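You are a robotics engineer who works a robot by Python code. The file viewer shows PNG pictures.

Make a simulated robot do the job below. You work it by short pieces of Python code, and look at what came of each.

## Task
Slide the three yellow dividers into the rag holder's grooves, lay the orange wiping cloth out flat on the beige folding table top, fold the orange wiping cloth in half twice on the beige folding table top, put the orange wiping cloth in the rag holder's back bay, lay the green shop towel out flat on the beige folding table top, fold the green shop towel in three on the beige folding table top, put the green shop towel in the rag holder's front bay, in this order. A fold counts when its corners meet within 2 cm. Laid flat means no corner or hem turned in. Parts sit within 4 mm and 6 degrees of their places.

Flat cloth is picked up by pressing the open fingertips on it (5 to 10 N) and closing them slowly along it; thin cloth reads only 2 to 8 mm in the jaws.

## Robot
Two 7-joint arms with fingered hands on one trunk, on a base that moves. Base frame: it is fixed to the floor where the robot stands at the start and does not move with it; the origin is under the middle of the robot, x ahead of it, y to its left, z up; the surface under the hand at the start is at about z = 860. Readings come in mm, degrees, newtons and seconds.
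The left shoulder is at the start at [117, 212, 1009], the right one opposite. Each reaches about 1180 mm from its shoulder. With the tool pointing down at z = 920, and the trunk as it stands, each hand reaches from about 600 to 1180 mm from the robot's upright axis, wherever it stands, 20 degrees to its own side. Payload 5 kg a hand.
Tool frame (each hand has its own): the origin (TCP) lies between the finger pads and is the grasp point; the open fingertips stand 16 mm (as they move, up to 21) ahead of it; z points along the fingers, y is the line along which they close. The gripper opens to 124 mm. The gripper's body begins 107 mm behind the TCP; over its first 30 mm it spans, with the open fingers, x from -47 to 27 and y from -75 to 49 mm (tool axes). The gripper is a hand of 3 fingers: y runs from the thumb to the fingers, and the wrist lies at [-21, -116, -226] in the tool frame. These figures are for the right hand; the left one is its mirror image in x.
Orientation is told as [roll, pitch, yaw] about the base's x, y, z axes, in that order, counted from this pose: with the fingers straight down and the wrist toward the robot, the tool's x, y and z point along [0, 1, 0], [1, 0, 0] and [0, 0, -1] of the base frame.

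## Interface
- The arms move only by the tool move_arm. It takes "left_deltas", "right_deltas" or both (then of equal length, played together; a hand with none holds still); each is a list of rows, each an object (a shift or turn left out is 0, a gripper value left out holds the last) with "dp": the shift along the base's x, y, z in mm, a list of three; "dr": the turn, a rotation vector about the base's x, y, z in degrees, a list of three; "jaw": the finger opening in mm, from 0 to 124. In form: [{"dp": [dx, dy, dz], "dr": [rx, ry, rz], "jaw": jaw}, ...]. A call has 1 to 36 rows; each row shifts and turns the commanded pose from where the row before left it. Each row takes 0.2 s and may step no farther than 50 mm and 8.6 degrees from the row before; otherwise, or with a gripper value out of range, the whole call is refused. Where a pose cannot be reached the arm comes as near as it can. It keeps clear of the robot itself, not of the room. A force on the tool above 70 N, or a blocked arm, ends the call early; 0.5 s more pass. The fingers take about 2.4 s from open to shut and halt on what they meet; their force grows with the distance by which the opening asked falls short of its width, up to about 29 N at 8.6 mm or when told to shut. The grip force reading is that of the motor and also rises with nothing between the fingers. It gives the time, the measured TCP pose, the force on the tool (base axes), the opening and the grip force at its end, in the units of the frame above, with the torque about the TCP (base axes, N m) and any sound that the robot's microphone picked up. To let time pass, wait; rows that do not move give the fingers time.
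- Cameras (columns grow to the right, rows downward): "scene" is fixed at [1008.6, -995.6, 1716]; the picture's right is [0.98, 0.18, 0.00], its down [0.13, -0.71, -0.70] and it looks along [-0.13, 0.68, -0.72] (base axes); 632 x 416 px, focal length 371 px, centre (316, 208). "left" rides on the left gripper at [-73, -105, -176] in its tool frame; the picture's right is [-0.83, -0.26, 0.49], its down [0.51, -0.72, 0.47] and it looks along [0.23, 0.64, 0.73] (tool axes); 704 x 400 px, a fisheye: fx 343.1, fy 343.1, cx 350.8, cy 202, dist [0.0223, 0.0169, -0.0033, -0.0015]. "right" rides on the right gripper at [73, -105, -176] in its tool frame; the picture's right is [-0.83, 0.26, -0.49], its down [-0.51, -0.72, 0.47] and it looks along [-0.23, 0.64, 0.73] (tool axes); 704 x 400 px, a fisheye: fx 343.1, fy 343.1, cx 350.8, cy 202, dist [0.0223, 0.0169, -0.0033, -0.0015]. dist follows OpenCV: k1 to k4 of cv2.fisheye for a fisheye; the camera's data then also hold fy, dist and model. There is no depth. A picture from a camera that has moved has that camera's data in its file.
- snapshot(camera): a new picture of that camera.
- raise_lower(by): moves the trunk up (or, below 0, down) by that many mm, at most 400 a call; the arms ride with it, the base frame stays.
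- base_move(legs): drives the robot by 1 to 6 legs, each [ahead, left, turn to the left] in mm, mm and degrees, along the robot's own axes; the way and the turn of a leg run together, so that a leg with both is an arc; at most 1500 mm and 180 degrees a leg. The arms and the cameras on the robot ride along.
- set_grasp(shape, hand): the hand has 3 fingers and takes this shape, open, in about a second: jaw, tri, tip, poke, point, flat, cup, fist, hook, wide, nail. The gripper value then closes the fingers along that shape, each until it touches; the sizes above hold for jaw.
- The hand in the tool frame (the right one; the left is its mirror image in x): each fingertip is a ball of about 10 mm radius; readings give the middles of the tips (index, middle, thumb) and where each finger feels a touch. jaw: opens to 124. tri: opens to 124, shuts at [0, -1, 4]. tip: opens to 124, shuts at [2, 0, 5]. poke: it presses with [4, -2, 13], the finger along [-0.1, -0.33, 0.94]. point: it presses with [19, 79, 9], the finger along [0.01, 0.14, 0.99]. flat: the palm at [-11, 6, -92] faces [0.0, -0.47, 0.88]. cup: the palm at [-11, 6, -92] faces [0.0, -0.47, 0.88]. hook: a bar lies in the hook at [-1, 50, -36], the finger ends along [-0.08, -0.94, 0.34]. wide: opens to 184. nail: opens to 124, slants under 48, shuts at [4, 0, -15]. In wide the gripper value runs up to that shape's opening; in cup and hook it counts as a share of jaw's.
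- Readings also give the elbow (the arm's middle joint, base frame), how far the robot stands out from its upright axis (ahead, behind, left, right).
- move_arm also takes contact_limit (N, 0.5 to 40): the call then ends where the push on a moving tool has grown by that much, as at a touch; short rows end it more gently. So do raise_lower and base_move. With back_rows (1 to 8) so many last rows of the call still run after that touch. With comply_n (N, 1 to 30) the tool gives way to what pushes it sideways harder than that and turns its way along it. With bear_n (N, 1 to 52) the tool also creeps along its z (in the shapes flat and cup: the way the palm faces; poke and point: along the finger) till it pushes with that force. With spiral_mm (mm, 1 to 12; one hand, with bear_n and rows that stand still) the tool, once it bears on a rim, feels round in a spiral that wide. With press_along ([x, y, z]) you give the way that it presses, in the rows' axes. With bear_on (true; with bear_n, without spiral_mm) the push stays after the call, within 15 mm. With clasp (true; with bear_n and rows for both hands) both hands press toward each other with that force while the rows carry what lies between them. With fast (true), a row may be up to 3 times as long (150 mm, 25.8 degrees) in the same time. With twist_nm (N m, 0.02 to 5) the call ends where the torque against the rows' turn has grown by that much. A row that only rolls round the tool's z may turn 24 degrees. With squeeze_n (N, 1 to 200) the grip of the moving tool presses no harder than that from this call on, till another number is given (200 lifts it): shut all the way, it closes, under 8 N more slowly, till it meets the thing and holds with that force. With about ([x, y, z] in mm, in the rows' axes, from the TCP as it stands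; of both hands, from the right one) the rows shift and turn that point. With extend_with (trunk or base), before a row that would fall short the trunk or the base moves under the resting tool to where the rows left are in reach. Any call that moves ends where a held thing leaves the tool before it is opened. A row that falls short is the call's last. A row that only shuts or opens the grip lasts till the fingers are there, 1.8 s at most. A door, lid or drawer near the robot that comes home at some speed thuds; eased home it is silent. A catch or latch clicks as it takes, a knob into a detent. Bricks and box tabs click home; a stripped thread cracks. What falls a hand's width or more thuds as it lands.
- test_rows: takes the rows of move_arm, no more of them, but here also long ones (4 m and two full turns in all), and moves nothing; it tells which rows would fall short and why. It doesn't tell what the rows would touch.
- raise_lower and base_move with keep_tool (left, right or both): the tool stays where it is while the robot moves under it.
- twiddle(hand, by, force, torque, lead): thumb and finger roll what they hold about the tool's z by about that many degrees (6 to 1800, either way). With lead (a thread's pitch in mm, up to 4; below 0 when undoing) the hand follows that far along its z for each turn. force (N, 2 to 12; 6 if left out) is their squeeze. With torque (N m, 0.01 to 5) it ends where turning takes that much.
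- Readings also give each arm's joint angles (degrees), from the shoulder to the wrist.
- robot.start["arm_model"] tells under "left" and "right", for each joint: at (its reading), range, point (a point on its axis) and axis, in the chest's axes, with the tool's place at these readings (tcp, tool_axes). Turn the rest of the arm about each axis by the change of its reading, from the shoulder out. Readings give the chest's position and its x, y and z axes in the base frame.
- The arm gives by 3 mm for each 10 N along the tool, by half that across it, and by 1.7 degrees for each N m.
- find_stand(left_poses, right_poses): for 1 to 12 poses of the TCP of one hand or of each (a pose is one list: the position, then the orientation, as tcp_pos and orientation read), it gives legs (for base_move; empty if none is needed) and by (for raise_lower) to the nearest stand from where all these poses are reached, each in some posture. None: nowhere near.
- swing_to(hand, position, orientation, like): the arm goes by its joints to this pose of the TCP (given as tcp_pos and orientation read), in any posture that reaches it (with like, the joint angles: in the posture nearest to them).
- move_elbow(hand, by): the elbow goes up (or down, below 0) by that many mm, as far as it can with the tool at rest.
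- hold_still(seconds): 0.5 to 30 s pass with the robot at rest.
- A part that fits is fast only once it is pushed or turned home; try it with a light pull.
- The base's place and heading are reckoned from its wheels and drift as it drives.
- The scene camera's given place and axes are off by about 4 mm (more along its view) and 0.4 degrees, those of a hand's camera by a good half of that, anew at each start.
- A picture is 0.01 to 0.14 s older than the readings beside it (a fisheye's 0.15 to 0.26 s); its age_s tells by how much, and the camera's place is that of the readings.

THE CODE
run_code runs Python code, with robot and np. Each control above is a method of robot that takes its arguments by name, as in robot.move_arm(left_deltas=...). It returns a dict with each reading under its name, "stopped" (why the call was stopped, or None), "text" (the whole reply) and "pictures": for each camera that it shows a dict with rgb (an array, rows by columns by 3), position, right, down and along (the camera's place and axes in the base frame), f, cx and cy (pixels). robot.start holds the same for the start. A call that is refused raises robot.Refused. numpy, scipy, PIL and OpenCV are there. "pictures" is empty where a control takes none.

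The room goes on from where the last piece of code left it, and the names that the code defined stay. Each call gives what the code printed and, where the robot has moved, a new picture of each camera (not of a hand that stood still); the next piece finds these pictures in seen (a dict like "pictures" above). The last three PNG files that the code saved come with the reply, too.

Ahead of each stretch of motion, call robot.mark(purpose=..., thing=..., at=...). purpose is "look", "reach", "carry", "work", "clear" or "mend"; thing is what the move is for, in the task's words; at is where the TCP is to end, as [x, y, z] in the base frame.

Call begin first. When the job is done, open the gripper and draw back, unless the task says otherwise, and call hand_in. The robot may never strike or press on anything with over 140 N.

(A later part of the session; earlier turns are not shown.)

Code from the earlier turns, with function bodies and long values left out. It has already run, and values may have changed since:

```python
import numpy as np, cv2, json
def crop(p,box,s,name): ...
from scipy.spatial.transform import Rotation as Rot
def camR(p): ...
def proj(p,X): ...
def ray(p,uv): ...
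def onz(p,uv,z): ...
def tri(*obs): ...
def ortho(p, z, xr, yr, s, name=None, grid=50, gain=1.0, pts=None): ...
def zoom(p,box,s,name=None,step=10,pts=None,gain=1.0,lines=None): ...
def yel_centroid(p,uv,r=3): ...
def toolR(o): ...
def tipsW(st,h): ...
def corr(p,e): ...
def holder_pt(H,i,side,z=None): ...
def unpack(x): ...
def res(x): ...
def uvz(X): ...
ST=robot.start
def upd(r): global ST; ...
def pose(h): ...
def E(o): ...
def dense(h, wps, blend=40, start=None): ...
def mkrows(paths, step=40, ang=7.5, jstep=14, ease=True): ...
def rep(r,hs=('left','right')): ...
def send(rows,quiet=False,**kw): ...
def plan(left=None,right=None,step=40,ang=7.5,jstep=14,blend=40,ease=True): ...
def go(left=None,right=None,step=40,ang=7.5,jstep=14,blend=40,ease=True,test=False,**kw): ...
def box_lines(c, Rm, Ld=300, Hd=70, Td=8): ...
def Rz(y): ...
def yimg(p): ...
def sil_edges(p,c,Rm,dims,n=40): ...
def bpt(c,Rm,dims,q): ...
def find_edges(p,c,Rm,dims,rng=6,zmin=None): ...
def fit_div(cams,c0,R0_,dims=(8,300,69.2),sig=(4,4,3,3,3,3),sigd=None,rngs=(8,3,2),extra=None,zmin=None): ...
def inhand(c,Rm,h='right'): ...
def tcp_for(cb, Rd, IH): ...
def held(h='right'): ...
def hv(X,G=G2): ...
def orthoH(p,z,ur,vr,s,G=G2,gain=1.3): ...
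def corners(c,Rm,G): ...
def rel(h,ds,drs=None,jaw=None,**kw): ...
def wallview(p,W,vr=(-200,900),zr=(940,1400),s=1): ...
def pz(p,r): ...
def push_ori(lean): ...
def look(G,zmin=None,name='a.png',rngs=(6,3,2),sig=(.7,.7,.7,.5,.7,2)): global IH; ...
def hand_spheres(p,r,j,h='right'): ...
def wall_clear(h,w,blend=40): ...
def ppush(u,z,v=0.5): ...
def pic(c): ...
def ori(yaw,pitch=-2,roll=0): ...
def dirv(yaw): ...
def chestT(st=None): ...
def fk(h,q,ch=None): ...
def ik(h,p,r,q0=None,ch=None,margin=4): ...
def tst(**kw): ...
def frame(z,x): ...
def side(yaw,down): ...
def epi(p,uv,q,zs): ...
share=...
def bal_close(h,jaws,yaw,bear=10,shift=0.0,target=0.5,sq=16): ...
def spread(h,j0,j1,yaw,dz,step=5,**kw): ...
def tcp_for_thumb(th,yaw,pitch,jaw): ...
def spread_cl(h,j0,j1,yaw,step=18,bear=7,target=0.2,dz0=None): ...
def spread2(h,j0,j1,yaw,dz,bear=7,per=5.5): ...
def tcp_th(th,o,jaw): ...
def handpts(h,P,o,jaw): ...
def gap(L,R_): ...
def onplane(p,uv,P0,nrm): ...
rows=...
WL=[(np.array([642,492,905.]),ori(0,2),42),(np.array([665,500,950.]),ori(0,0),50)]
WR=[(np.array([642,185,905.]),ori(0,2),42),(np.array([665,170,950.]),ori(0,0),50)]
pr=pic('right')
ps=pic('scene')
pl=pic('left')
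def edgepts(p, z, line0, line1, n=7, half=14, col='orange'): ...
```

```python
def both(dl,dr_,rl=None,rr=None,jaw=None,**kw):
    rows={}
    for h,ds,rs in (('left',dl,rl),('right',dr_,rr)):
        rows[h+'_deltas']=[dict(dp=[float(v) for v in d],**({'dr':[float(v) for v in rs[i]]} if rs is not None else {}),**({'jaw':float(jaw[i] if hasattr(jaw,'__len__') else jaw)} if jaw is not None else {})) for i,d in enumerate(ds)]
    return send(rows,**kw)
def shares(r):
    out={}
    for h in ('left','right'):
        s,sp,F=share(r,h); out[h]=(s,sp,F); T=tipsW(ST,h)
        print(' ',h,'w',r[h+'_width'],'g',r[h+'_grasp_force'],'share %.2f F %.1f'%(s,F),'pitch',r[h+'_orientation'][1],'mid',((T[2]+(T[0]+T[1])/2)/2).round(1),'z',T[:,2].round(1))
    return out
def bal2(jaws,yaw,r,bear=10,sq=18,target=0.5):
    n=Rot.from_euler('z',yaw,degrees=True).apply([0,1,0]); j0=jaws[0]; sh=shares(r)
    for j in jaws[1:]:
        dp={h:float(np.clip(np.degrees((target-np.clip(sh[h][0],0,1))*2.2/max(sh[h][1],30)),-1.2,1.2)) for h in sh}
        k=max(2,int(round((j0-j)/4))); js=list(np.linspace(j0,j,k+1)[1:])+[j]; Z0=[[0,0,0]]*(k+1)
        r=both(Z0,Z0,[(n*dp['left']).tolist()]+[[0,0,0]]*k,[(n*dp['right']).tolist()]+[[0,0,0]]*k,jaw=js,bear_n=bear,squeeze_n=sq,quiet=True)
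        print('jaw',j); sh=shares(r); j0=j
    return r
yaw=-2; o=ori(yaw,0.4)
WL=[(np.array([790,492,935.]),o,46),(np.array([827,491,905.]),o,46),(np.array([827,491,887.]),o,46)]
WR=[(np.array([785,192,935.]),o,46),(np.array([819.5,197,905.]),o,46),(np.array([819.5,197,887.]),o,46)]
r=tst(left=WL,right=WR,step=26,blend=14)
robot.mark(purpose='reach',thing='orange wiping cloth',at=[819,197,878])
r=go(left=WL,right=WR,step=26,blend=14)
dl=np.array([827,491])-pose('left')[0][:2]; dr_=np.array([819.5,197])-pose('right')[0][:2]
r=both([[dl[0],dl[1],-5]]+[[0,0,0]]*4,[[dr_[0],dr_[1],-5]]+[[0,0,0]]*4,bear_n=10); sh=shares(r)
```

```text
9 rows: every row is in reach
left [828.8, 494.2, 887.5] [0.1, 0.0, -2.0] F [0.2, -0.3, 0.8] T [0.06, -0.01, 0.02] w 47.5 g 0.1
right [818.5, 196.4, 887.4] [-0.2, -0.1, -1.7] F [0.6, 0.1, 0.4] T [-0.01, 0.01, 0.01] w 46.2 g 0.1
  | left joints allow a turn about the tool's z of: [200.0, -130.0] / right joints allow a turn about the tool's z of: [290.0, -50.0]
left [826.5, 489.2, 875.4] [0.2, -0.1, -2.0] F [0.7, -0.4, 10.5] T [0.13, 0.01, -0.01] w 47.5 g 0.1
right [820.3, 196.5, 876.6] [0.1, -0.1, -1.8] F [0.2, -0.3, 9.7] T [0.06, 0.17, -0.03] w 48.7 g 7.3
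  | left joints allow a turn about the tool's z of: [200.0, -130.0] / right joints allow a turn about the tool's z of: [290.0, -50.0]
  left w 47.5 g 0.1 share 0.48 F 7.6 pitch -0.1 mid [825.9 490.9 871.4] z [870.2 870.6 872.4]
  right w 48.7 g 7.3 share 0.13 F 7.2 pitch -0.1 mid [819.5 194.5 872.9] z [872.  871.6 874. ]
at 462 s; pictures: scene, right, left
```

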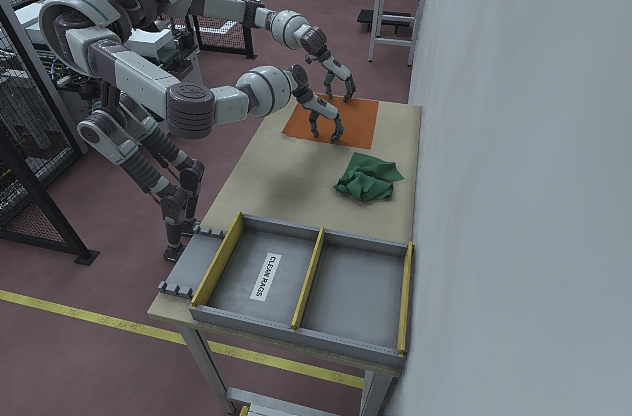

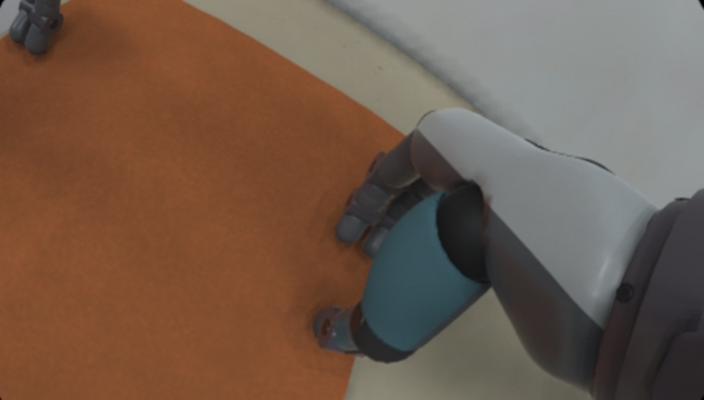

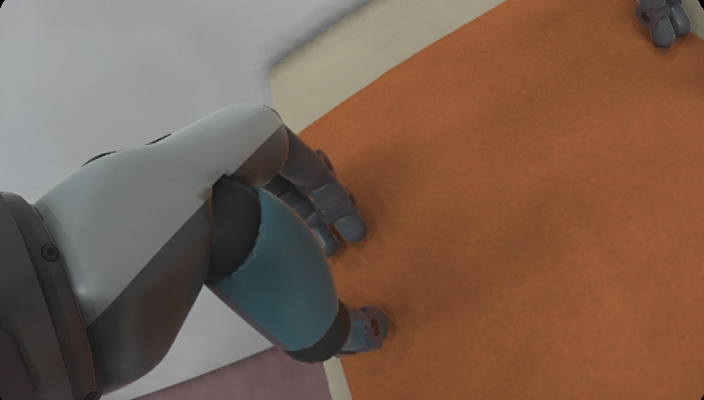

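```python
robot.mark(purpose='work',thing='orange wiping cloth',at=[819,197,878])
r=bal2([46,46,30,14],yaw,r)
ps=pic('scene')
def hems(ps):
    print('far',edgepts(ps,861.5,(980,185),(985,495),half=25).round(1).tolist()); print('near',edgepts(ps,863,(672,440),(662,240),half=25).round(1).tolist())
hems(ps)
pr=pic('right'); pl=pic('left')
zoom(pr,(220,190,420,380),5,'a.png',gain=1.7)
zoom(pl,(290,190,490,380),5,'b.png',gain=1.7)
```

```text
left w 47.5 g 0.1 share 0.48 F 7.6 pitch -0.1 mid [825.9 490.9 871.4] z [870.2 870.6 872.4]
  right w 48.7 g 7.3 share 0.13 F 7.2 pitch -0.1 mid [819.5 194.5 872.9] z [872.  871.6 874. ]
jaw 46
  left w 45.8 g 0.0 share 0.33 F 10.5 pitch 0.3 mid [826.  491.2 871.2] z [870.1 870.5 872.2]
  right w 40.7 g 0.5 share 1.01 F 9.6 pitch 0.0 mid [820.7 195.  873.2] z [872.5 873.2 873.6]
jaw 30
  left w 26.4 g 1.5 share 0.53 F 10.2 pitch 0.2 mid [827.9 490.4 872.7] z [872.5 871.9 873.2]
  right w 25.9 g 1.6 share 0.69 F 9.3 pitch -0.5 mid [821.2 194.9 873.2] z [872.1 872.8 874. ]
jaw 14
  left w 13.3 g 4.9 share 0.73 F 8.8 pitch 0.0 mid [829.  490.7 872.5] z [871.2 870.9 873.9]
  right w 12.7 g 4.4 share 0.44 F 8.7 pitch -1.3 mid [819.9 197.  872.6] z [871.7 872.  873.4]
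far [[976.5, 185.1], [978.1, 236.7], [980.4, 288.4], [980.3, 340.0], [980.8, 391.7], [982.7, 443.4], [983.8, 495.0]]
near [[676.7, 372.9], [676.0, 339.6], [672.8, 306.3], [671.2, 273.0], [669.5, 239.6]]
at 468 s; pictures: scene, right, left, a.png, b.png
```

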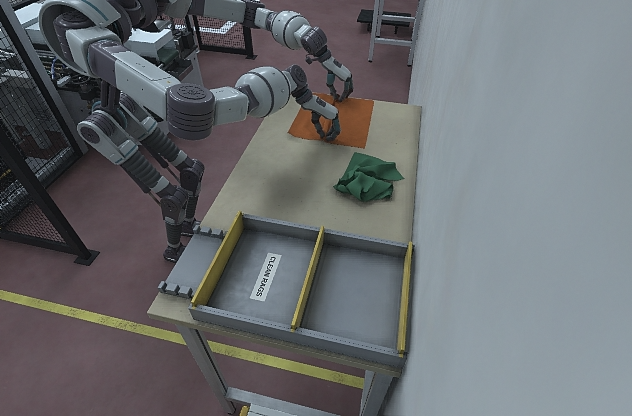

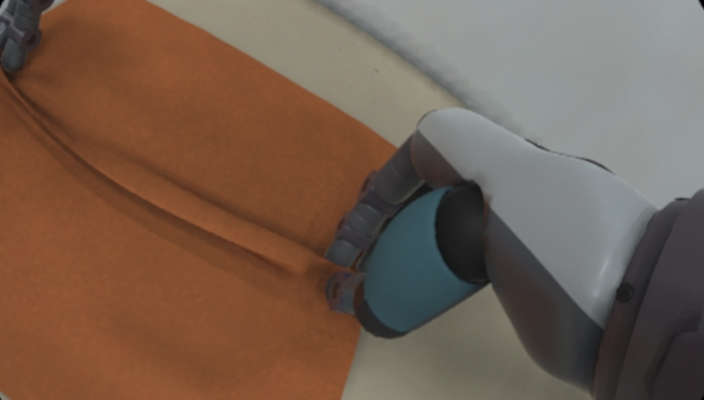

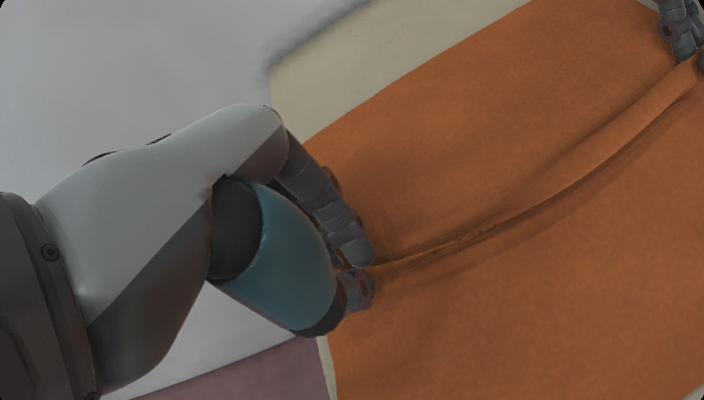

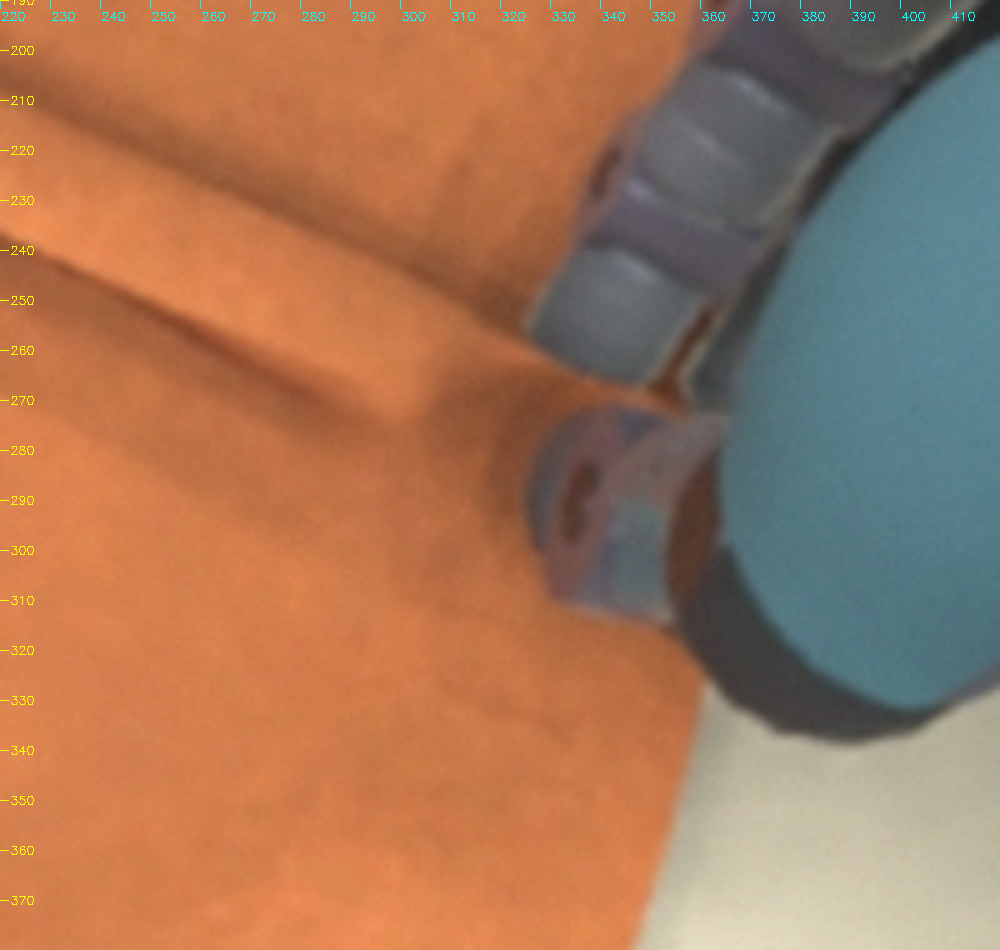

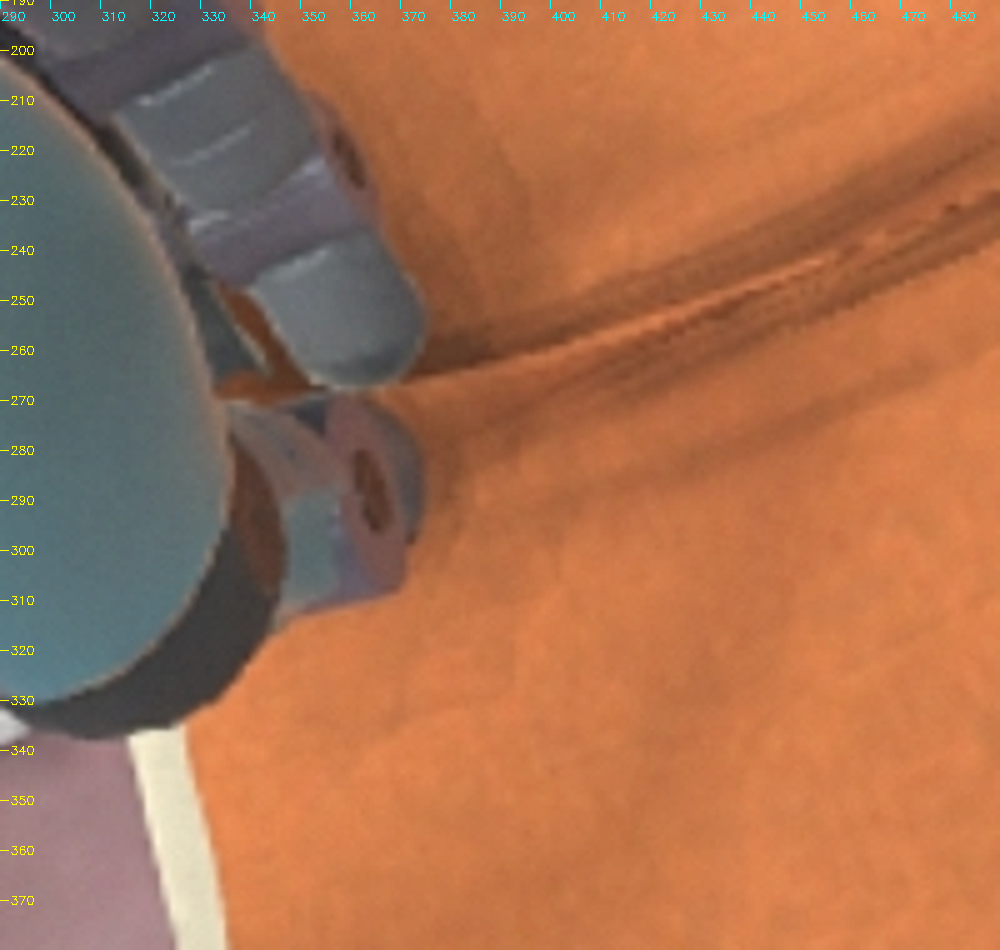

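```python
Z0=[[0,0,0]]*5
r=both(Z0,Z0,jaw=[8,3,0,0,0],bear_n=8,squeeze_n=18); sh=shares(r)
PL,_=pose('left'); PR,_=pose('right'); print(PL,PR,np.linalg.norm(PL-PR))
d=(PL-PR); d[2]=0
c0=(PL+PR)/2
def W2(cs,os_,jaws,d):
    return [(np.array(c,float)+d/2,o_,j) for c,o_,j in zip(cs,os_,jaws)],[(np.array(c,float)-d/2,o_,j) for c,o_,j in zip(cs,os_,jaws)]
WL,WR=W2([c0+[-3,0,35],[790,335,990],[755,330,1062]],[ori(-2,0)]*3,[0]*3,d)
r=tst(left=WL,right=WR,step=18,blend=20)
r=go(left=WL,right=WR,step=18,blend=20)
pr=pic('right'); pl=pic('left'); ps=pic('scene')
zoom(ps,(280,50,380,160),8,'c.png',gain=1.5)
```

```text
left [826.4, 488.9, 875.7] [-0.1, 0.4, -2.0] F [-1.4, 0.1, 9.4] T [-0.06, -0.05, 0.01] w 6.9 g 18.0
right [819.2, 195.4, 875.3] [0.1, -1.3, -2.3] F [0.5, -0.6, 9.1] T [0.05, -0.05, -0.04] w 5.9 g 18.0
  | left joints allow a turn about the tool's z of: [200.0, -130.0] / right joints allow a turn about the tool's z of: [300.0, -50.0]
  left w 6.9 g 18.0 share 0.71 F 8.8 pitch 0.4 mid [827.8 490.6 872.3] z [871.2 872.6 872.8]
  right w 5.9 g 18.0 share 0.65 F 8.3 pitch -1.3 mid [819.5 194.1 872.4] z [871.1 872.5 873. ]
[826.4 488.9 875.7] [819.2 195.4 875.3] 293.5885726658992
13 rows: every row is in reach
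left [758.3, 477.5, 1055.2] [0.0, 0.0, -2.1] F [0.0, -0.4, -0.1] T [0.01, 0.02, 0.01] w 4.1 g 18.2
right [751.5, 183.8, 1056.4] [-0.3, 0.6, -1.7] F [0.4, 0.6, -0.2] T [0.01, -0.01, -0.01] w 4.4 g 17.7
  | left joints allow a turn about the tool's z of: [210.0, -120.0] / right joints allow a turn about the tool's z of: [300.0, -50.0]
at 473 s; pictures: scene, right, left, c.png
```

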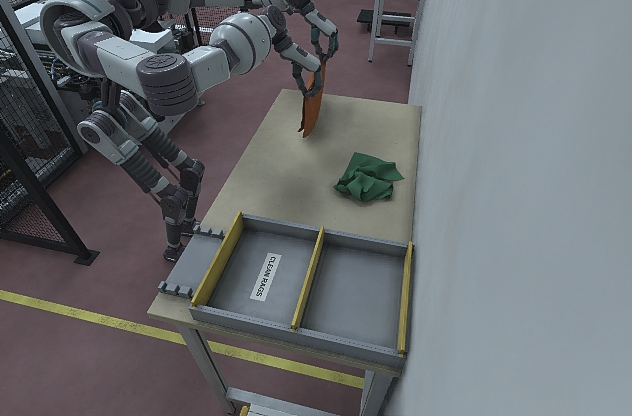

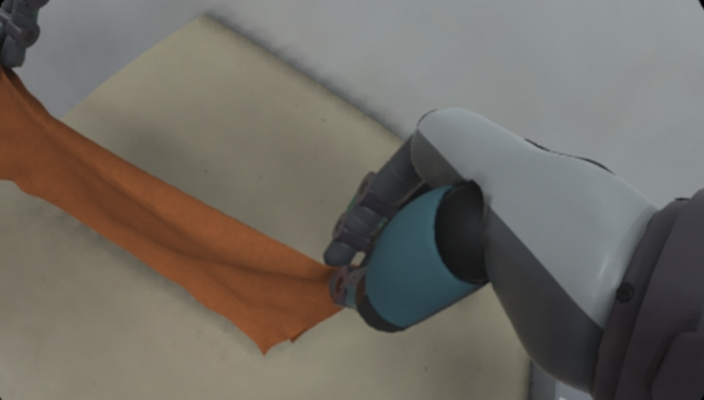

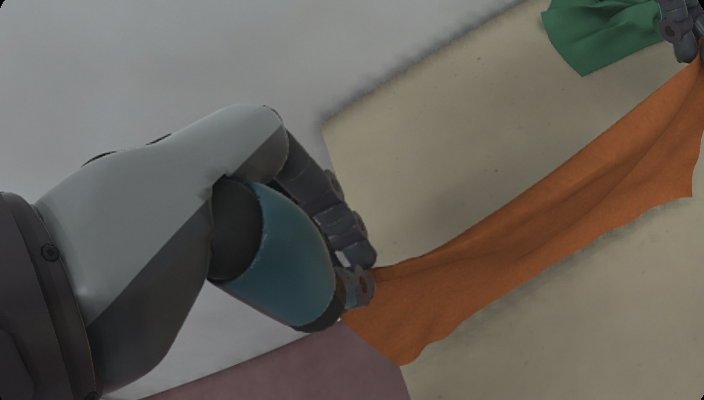

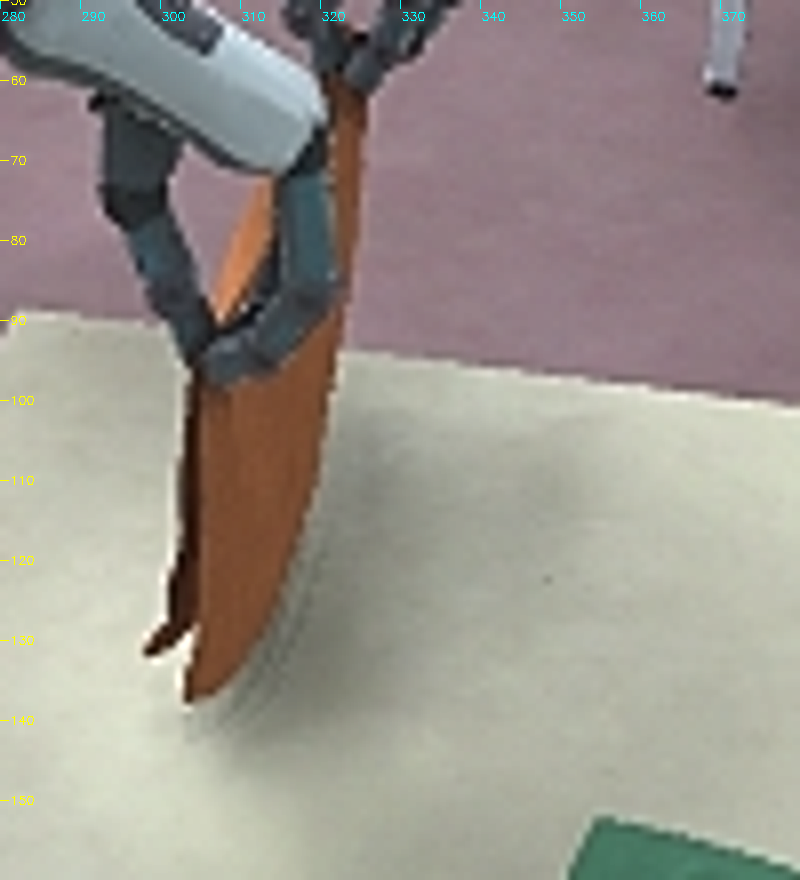

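```python
d2=d*(1+3/294)
WL,WR=W2([[788,330,1036],[925,330,903],[962,330,884]],[ori(-2,0),ori(-2,2),ori(-2,6)],[0]*3,d2)
r=tst(left=WL,right=WR,step=20,blend=22)
robot.mark(purpose='work',thing='orange wiping cloth',at=[958,182,884])
r=go(left=WL,right=WR,step=20,blend=22); print(ST['right_elbow'],ST['left_elbow'])
pr=pic('right'); pl=pic('left'); ps=pic('scene')
ortho(ps,863,(720,1040),(110,540),2.2,'c.png',grid=20,gain=1.4)
zoom(pr,(130,130,420,400),3.5,'a.png',gain=1.7)
zoom(pl,(290,130,580,400),3.5,'b.png',gain=1.7)
```

```text
15 rows: every row is in reach
left [967.3, 479.1, 884.7] [0.2, 6.0, -2.0] F [0.0, -1.4, 1.0] T [-0.01, -0.02, 0.0] w 4.1 g 17.8
right [960.2, 182.5, 885.5] [0.5, 5.9, -2.0] F [-0.5, 0.2, -0.6] T [0.0, -0.04, 0.02] w 4.4 g 17.5
  | left joints allow a turn about the tool's z of: [80.0, -110.0] / right joints allow a turn about the tool's z of: [90.0, -30.0]
[560.0, -147.7, 1197.0] [472.7, 679.7, 1101.2]
at 479 s; pictures: scene, right, left, c.png, a.png, b.png
```

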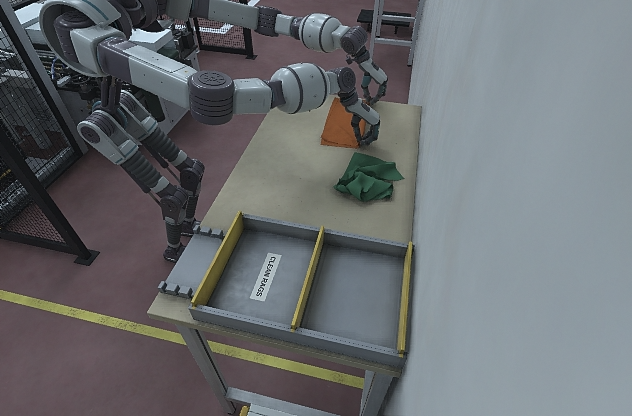

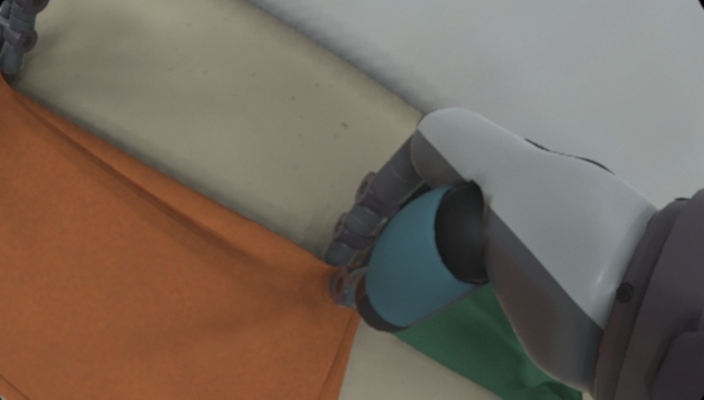

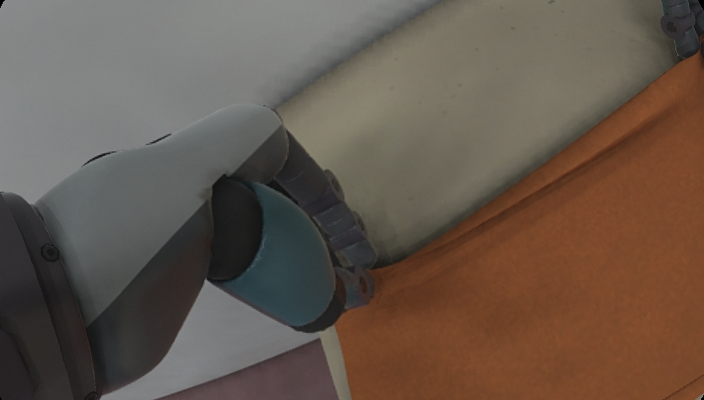

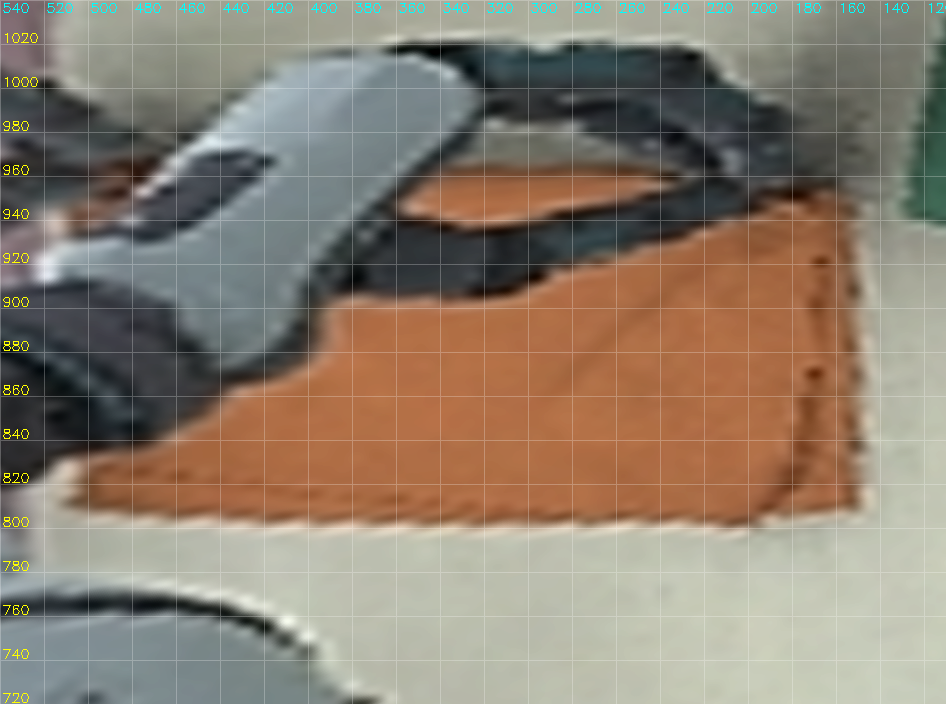

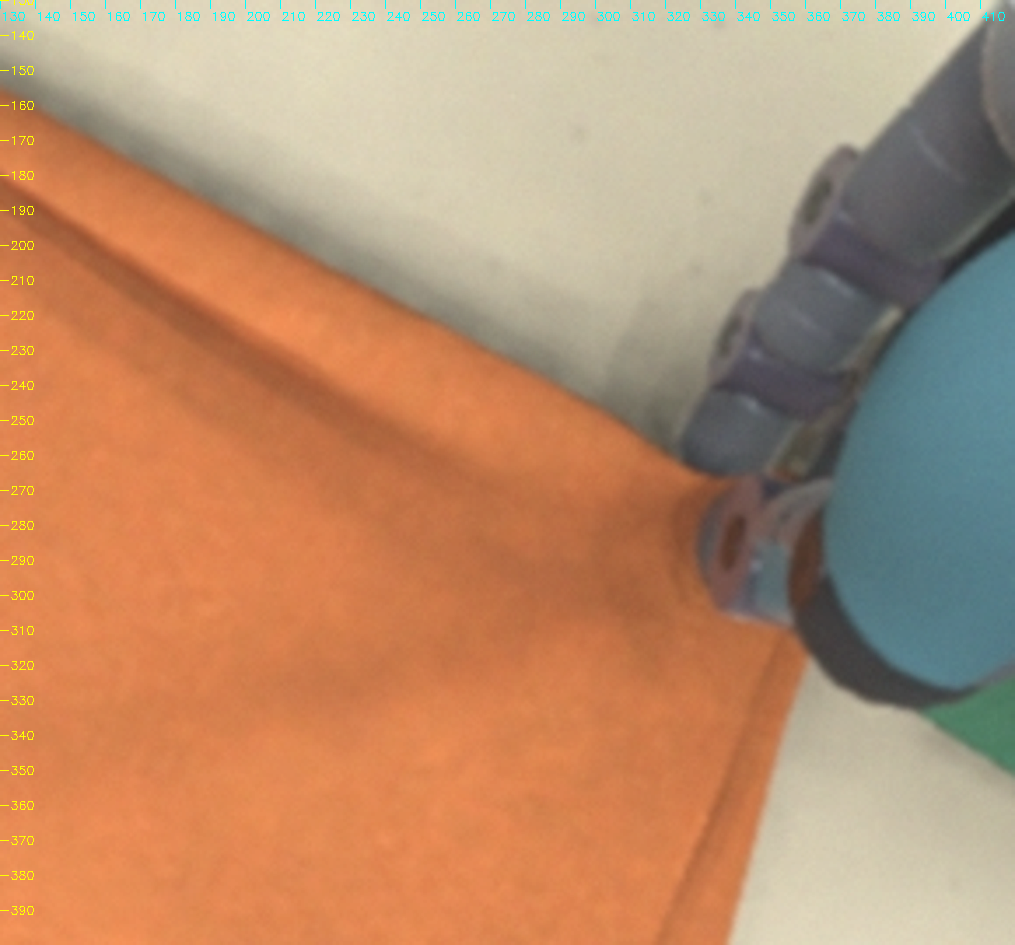

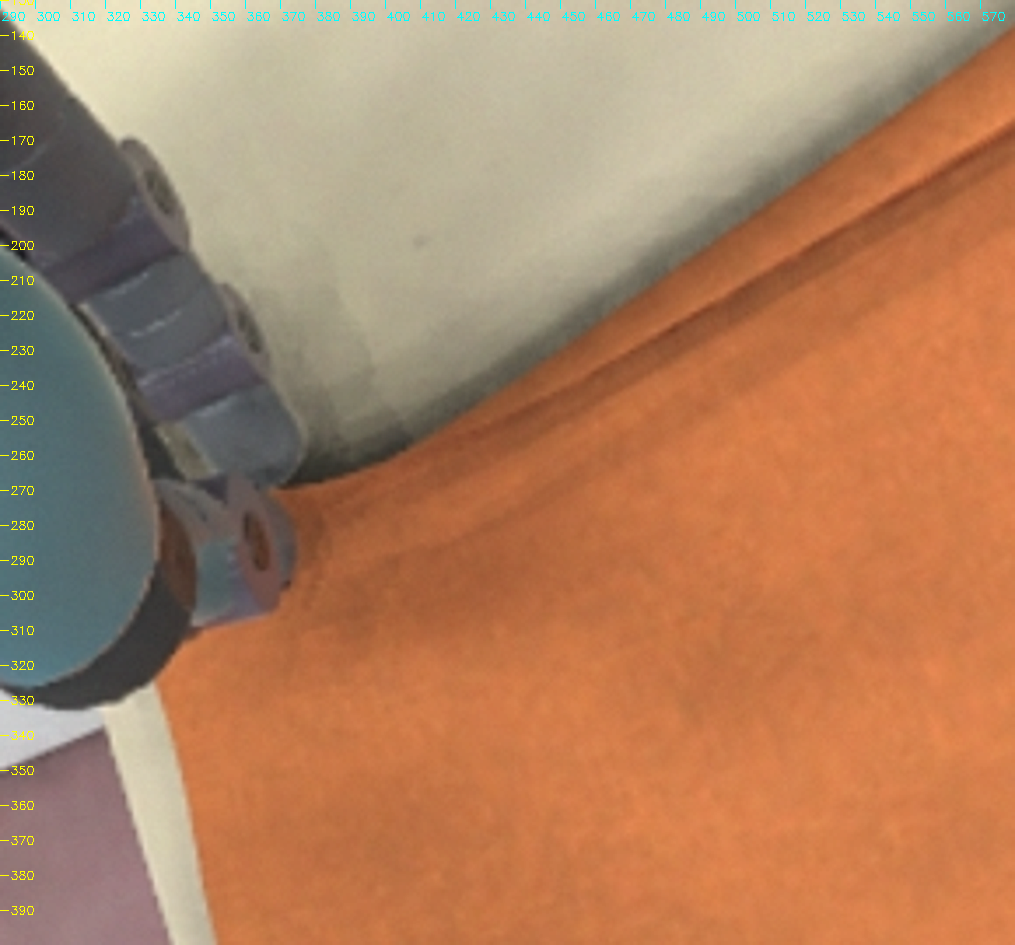

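```python
PL,_=pose('left'); PR,_=pose('right')
WL=[(PL+[10,0,-1],ori(-2,19),0)]; WR=[(PR+[10,0,-2],ori(-2,19),0)]
r=go(left=WL,right=WR,step=8,ang=5,blend=4,quiet=True)
rows=[{'dp':[5,0,1],'dr':[0,0,0],'jaw':12},{'dp':[6,0,0],'dr':[0,-6,0],'jaw':22},{'dp':[8,0,0],'dr':[0,-7,0],'jaw':34},{'dp':[9,0,-1],'dr':[0,-7,0],'jaw':40},{'dp':[9,0,0],'dr':[0,-4,0],'jaw':40},{'dp':[6,0,0],'jaw':40}]
robot.mark(purpose='clear',thing='orange wiping cloth',at=[1013,182,883])
r=send({'left_deltas':rows,'right_deltas':rows},squeeze_n=20); print(tipsW(ST,'left').round(0),tipsW(ST,'right').round(0))
pr=pic('right'); ps=pic('scene'); pl=pic('left')
ortho(ps,863,(720,1040),(110,540),2.2,'c.png',grid=20,gain=1.4)
zoom(pr,(0,60,420,400),2.5,'a.png',gain=1.7)
zoom(pl,(290,60,704,400),2.5,'b.png',gain=1.7)
```

```text
left [1019.2, 478.5, 884.5] [0.9, -4.9, -1.7] F [0.7, -0.2, 0.0] T [-0.01, -0.01, 0.02] w 37.8 g 0.0
right [1011.6, 180.5, 880.1] [0.6, -4.7, -1.9] F [0.6, 0.1, -0.2] T [-0.03, 0.05, -0.01] w 36.6 g 0.1
  | left joints allow a turn about the tool's z of: [70.0, -100.0] / right joints allow a turn about the tool's z of: [80.0, -30.0]
[[1049.  469.  882.]
 [1050.  493.  883.]
 [ 989.  480.  878.]] [[1041.  187.  878.]
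 [1040.  164.  878.]
 [ 981.  181.  874.]]
at 483 s; pictures: scene, right, left, c.png, a.png, b.png
```

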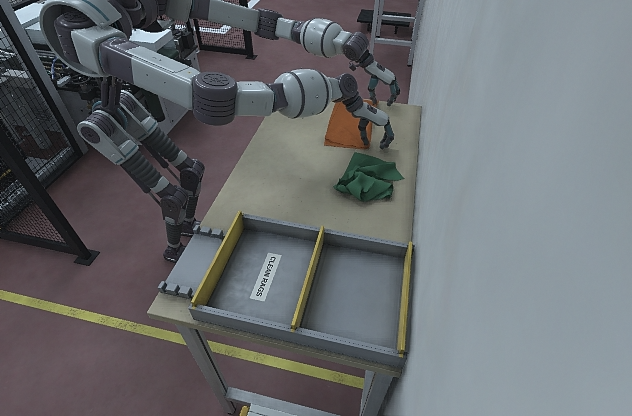

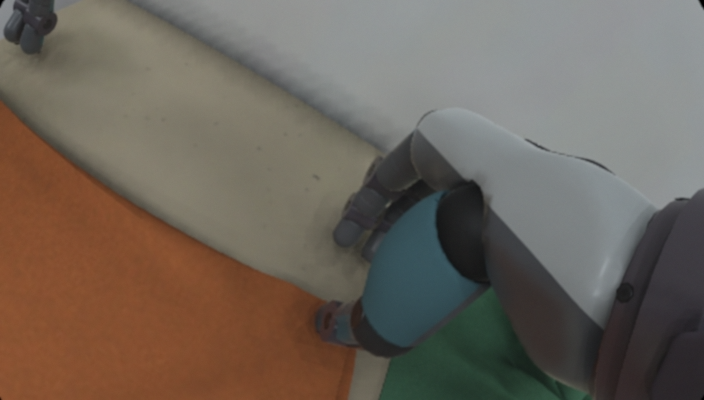

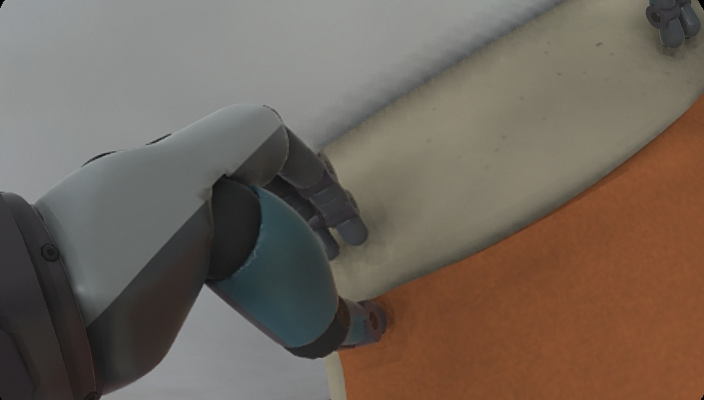

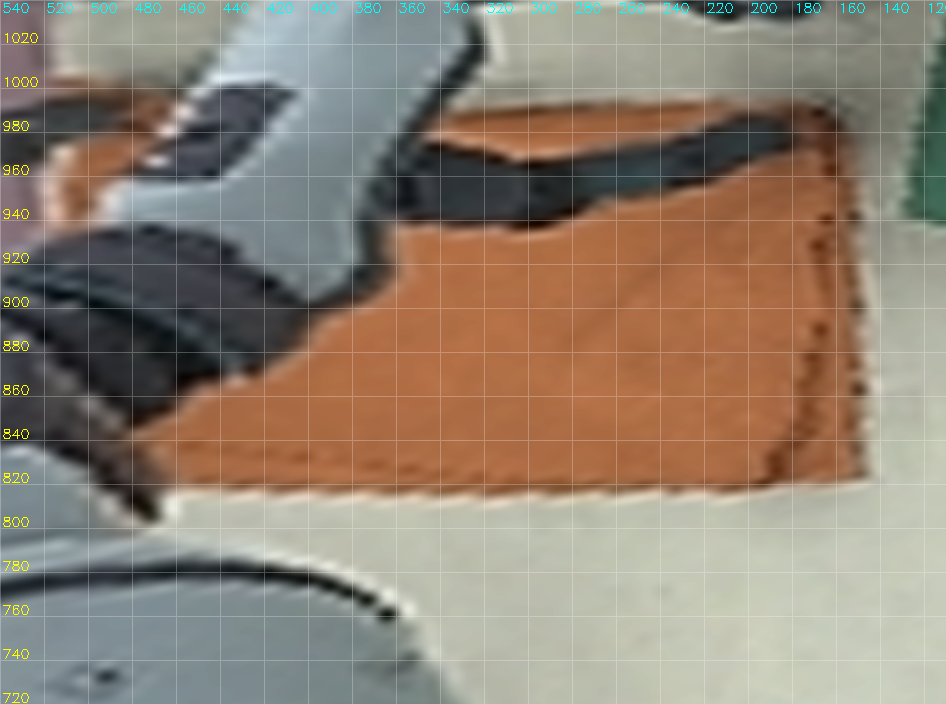

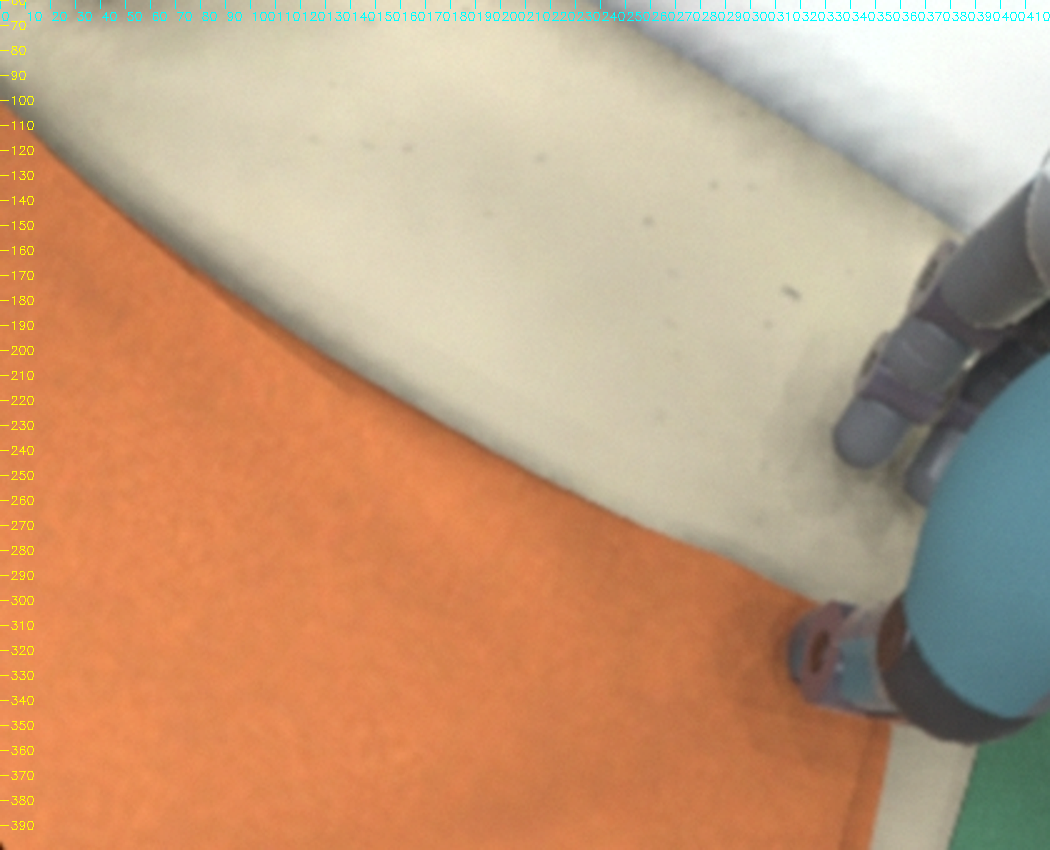

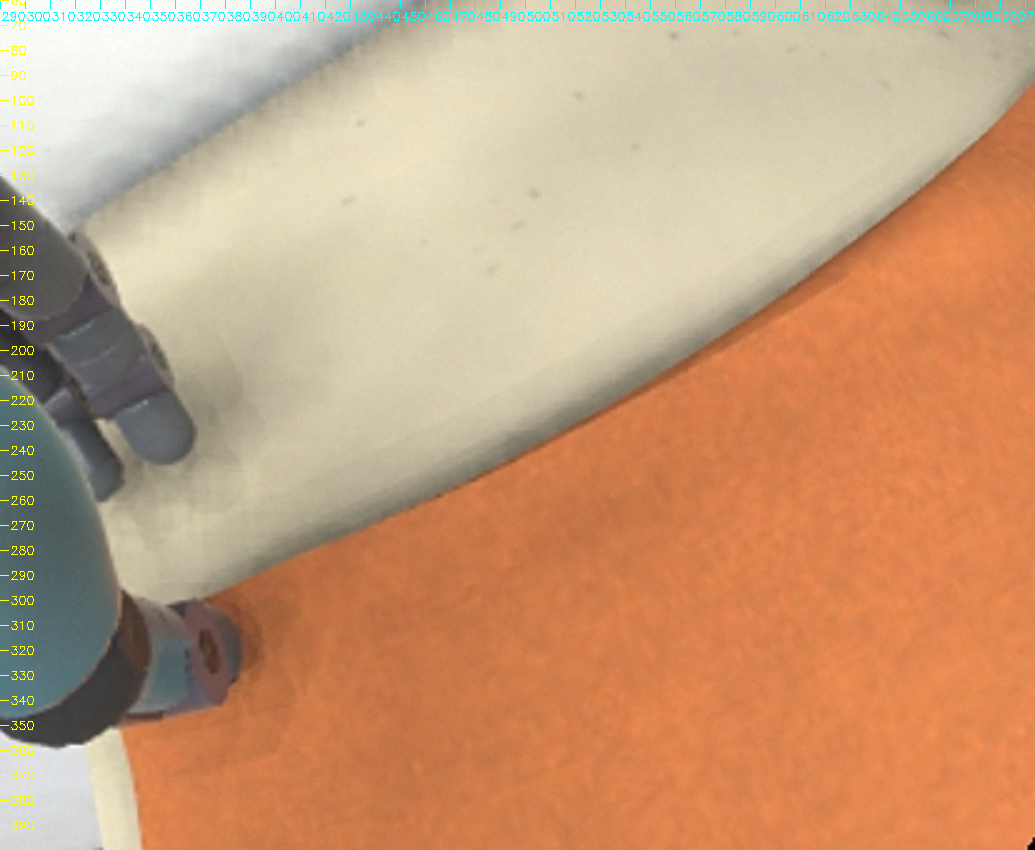

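```python
import inspect
print(pose('left'),pose('right'))
p=pic('scene')
ortho(p,864,(650,1200),(-200,600),1.5,'o.png',grid=50)
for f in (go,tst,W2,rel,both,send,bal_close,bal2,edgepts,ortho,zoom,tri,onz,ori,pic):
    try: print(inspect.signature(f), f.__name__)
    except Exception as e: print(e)
```

```text
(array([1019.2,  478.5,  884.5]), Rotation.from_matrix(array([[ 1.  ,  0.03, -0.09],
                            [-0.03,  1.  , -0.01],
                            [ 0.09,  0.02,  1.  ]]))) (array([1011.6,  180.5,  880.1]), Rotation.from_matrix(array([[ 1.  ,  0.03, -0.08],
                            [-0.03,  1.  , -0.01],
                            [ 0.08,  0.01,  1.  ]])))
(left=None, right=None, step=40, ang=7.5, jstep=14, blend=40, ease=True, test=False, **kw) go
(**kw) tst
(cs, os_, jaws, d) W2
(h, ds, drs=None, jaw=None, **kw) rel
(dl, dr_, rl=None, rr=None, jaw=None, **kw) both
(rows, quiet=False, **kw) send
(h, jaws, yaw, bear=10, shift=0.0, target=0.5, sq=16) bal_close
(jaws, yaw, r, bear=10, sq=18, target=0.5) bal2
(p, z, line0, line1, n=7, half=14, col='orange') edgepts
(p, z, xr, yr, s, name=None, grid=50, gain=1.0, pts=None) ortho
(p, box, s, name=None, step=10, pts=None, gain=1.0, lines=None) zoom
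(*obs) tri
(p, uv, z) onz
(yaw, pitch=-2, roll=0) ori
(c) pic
at 483 s; pictures: o.png
```

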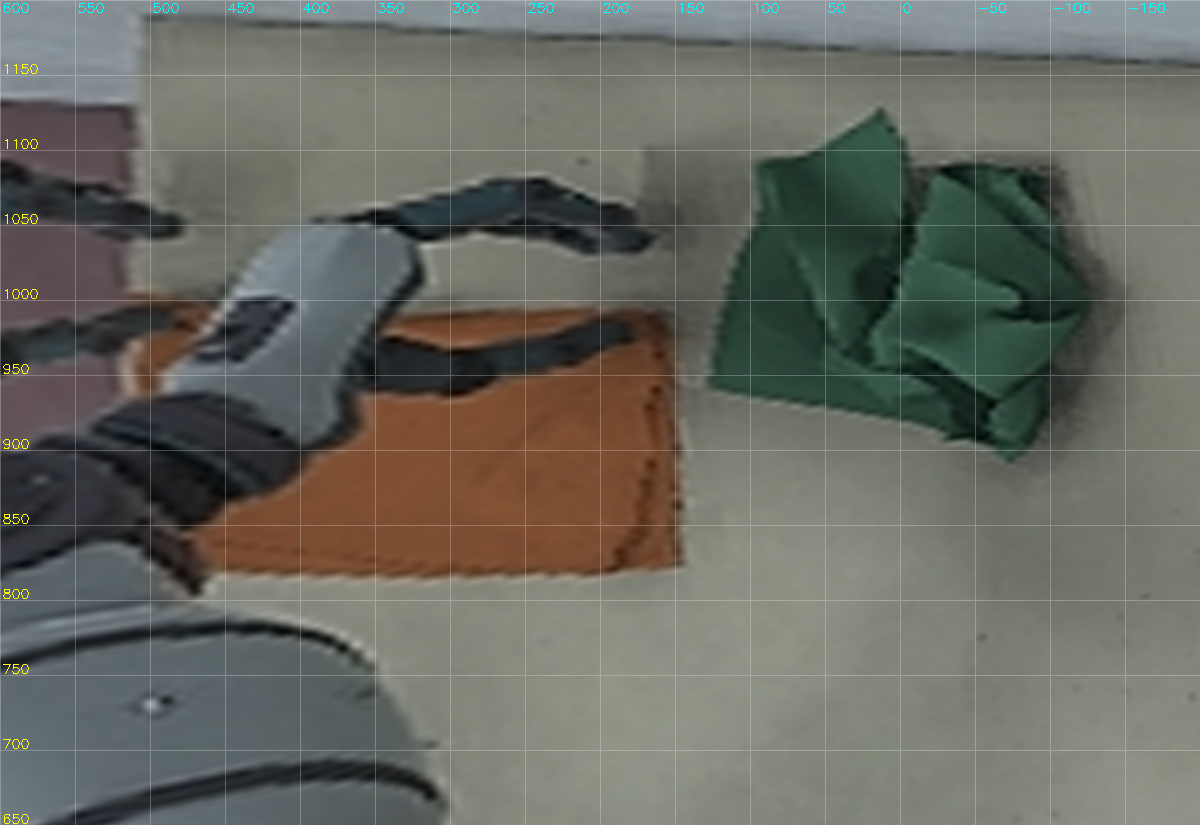

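```python
WL=[((1019,478,915),ori(-2,-5),40),((930,480,985),ori(-2,-5),46),((850,480,985),ori(-2,-5),46)]
WR=[((1012,180,912),ori(-2,-5),40),((930,170,985),ori(-2,-5),46),((850,165,985),ori(-2,-5),46)]
r=tst(left=WL,right=WR); print(r['text'][:200])
if 'every row' in r['text']:
    robot.mark(purpose='clear',thing='orange wiping cloth',at=[850,480,985])
    r=go(left=WL,right=WR)
    p=pic('scene')
    ortho(p,864,(700,1100),(50,600),2,'o.png',grid=50)
```

```text
7 rows: every row is in reach
every row is in reach
left fingertips at the last pose, as now bent (base frame): [[881.0, 470.0, 982.0], [881.0, 494.0, 982.0], [820.0, 481.0, 978.0]]
right fingertips at the last pose, as now bent (
left [849.7, 482.7, 986.7] [0.0, -5.1, -2.1] F [0.2, -0.1, -0.2] T [-0.04, -0.01, -0.01] w 42.8 g 0.0
right [847.9, 167.4, 987.4] [0.2, -5.7, -1.9] F [1.3, -0.2, -0.7] T [-0.01, -0.03, -0.03] w 43.6 g 0.1
  | left joints allow a turn about the tool's z of: [200.0, -130.0] / right joints allow a turn about the tool's z of: [290.0, -50.0]
at 485 s; pictures: scene, right, left, o.png
```

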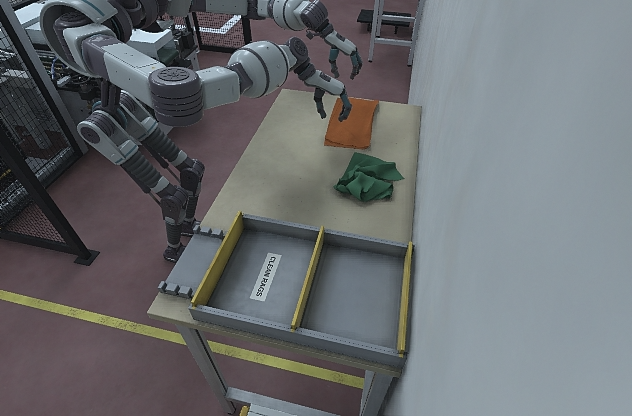

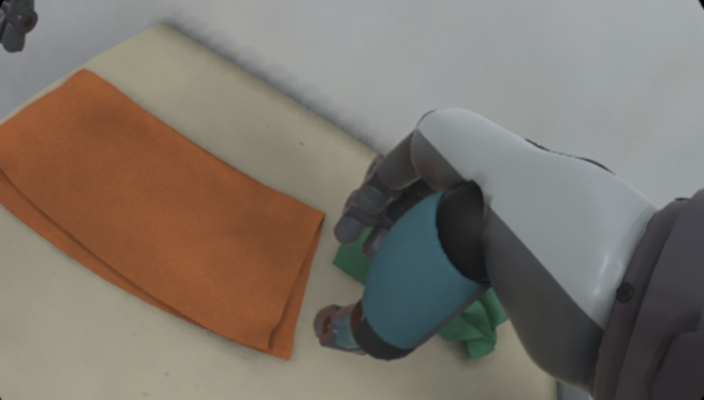

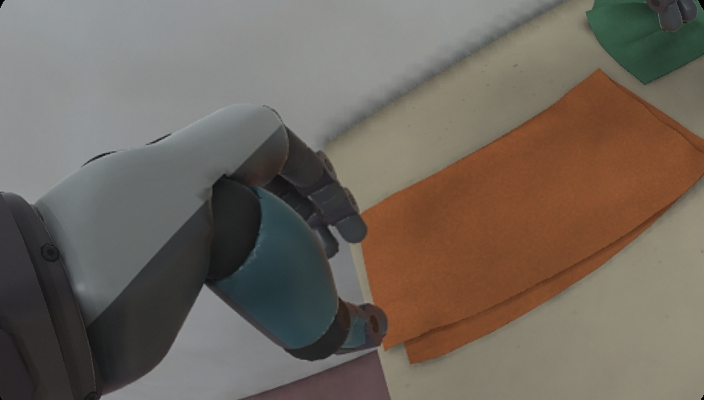

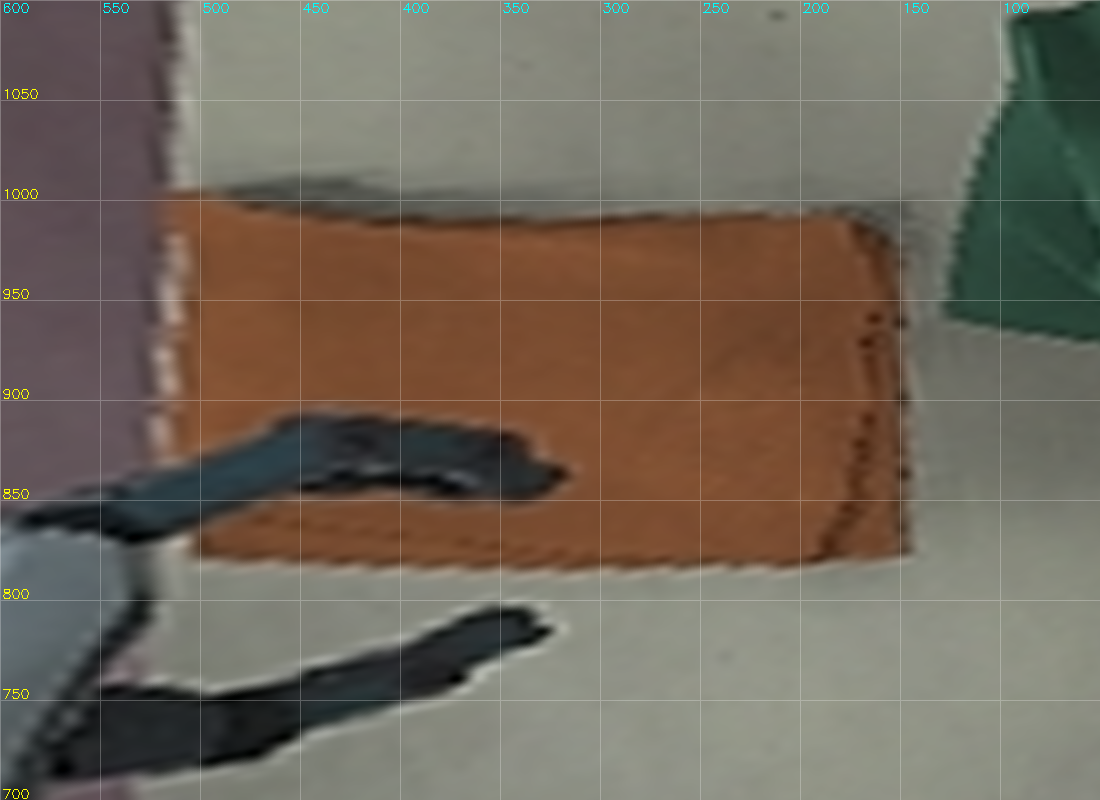

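```python
pl=pic('left'); pr=pic('right'); ps=pic('scene')
ortho(pl,864,(770,1050),(100,560),2.4,'l.png',grid=20,gain=1.5)
ortho(pr,864,(770,1050),(100,560),2.4,'r.png',grid=20,gain=1.5)
zoom(pr,(200,190,360,380),5,'z.png',gain=1.5)
```

```text
at 485 s; pictures: l.png, r.png, z.png
```

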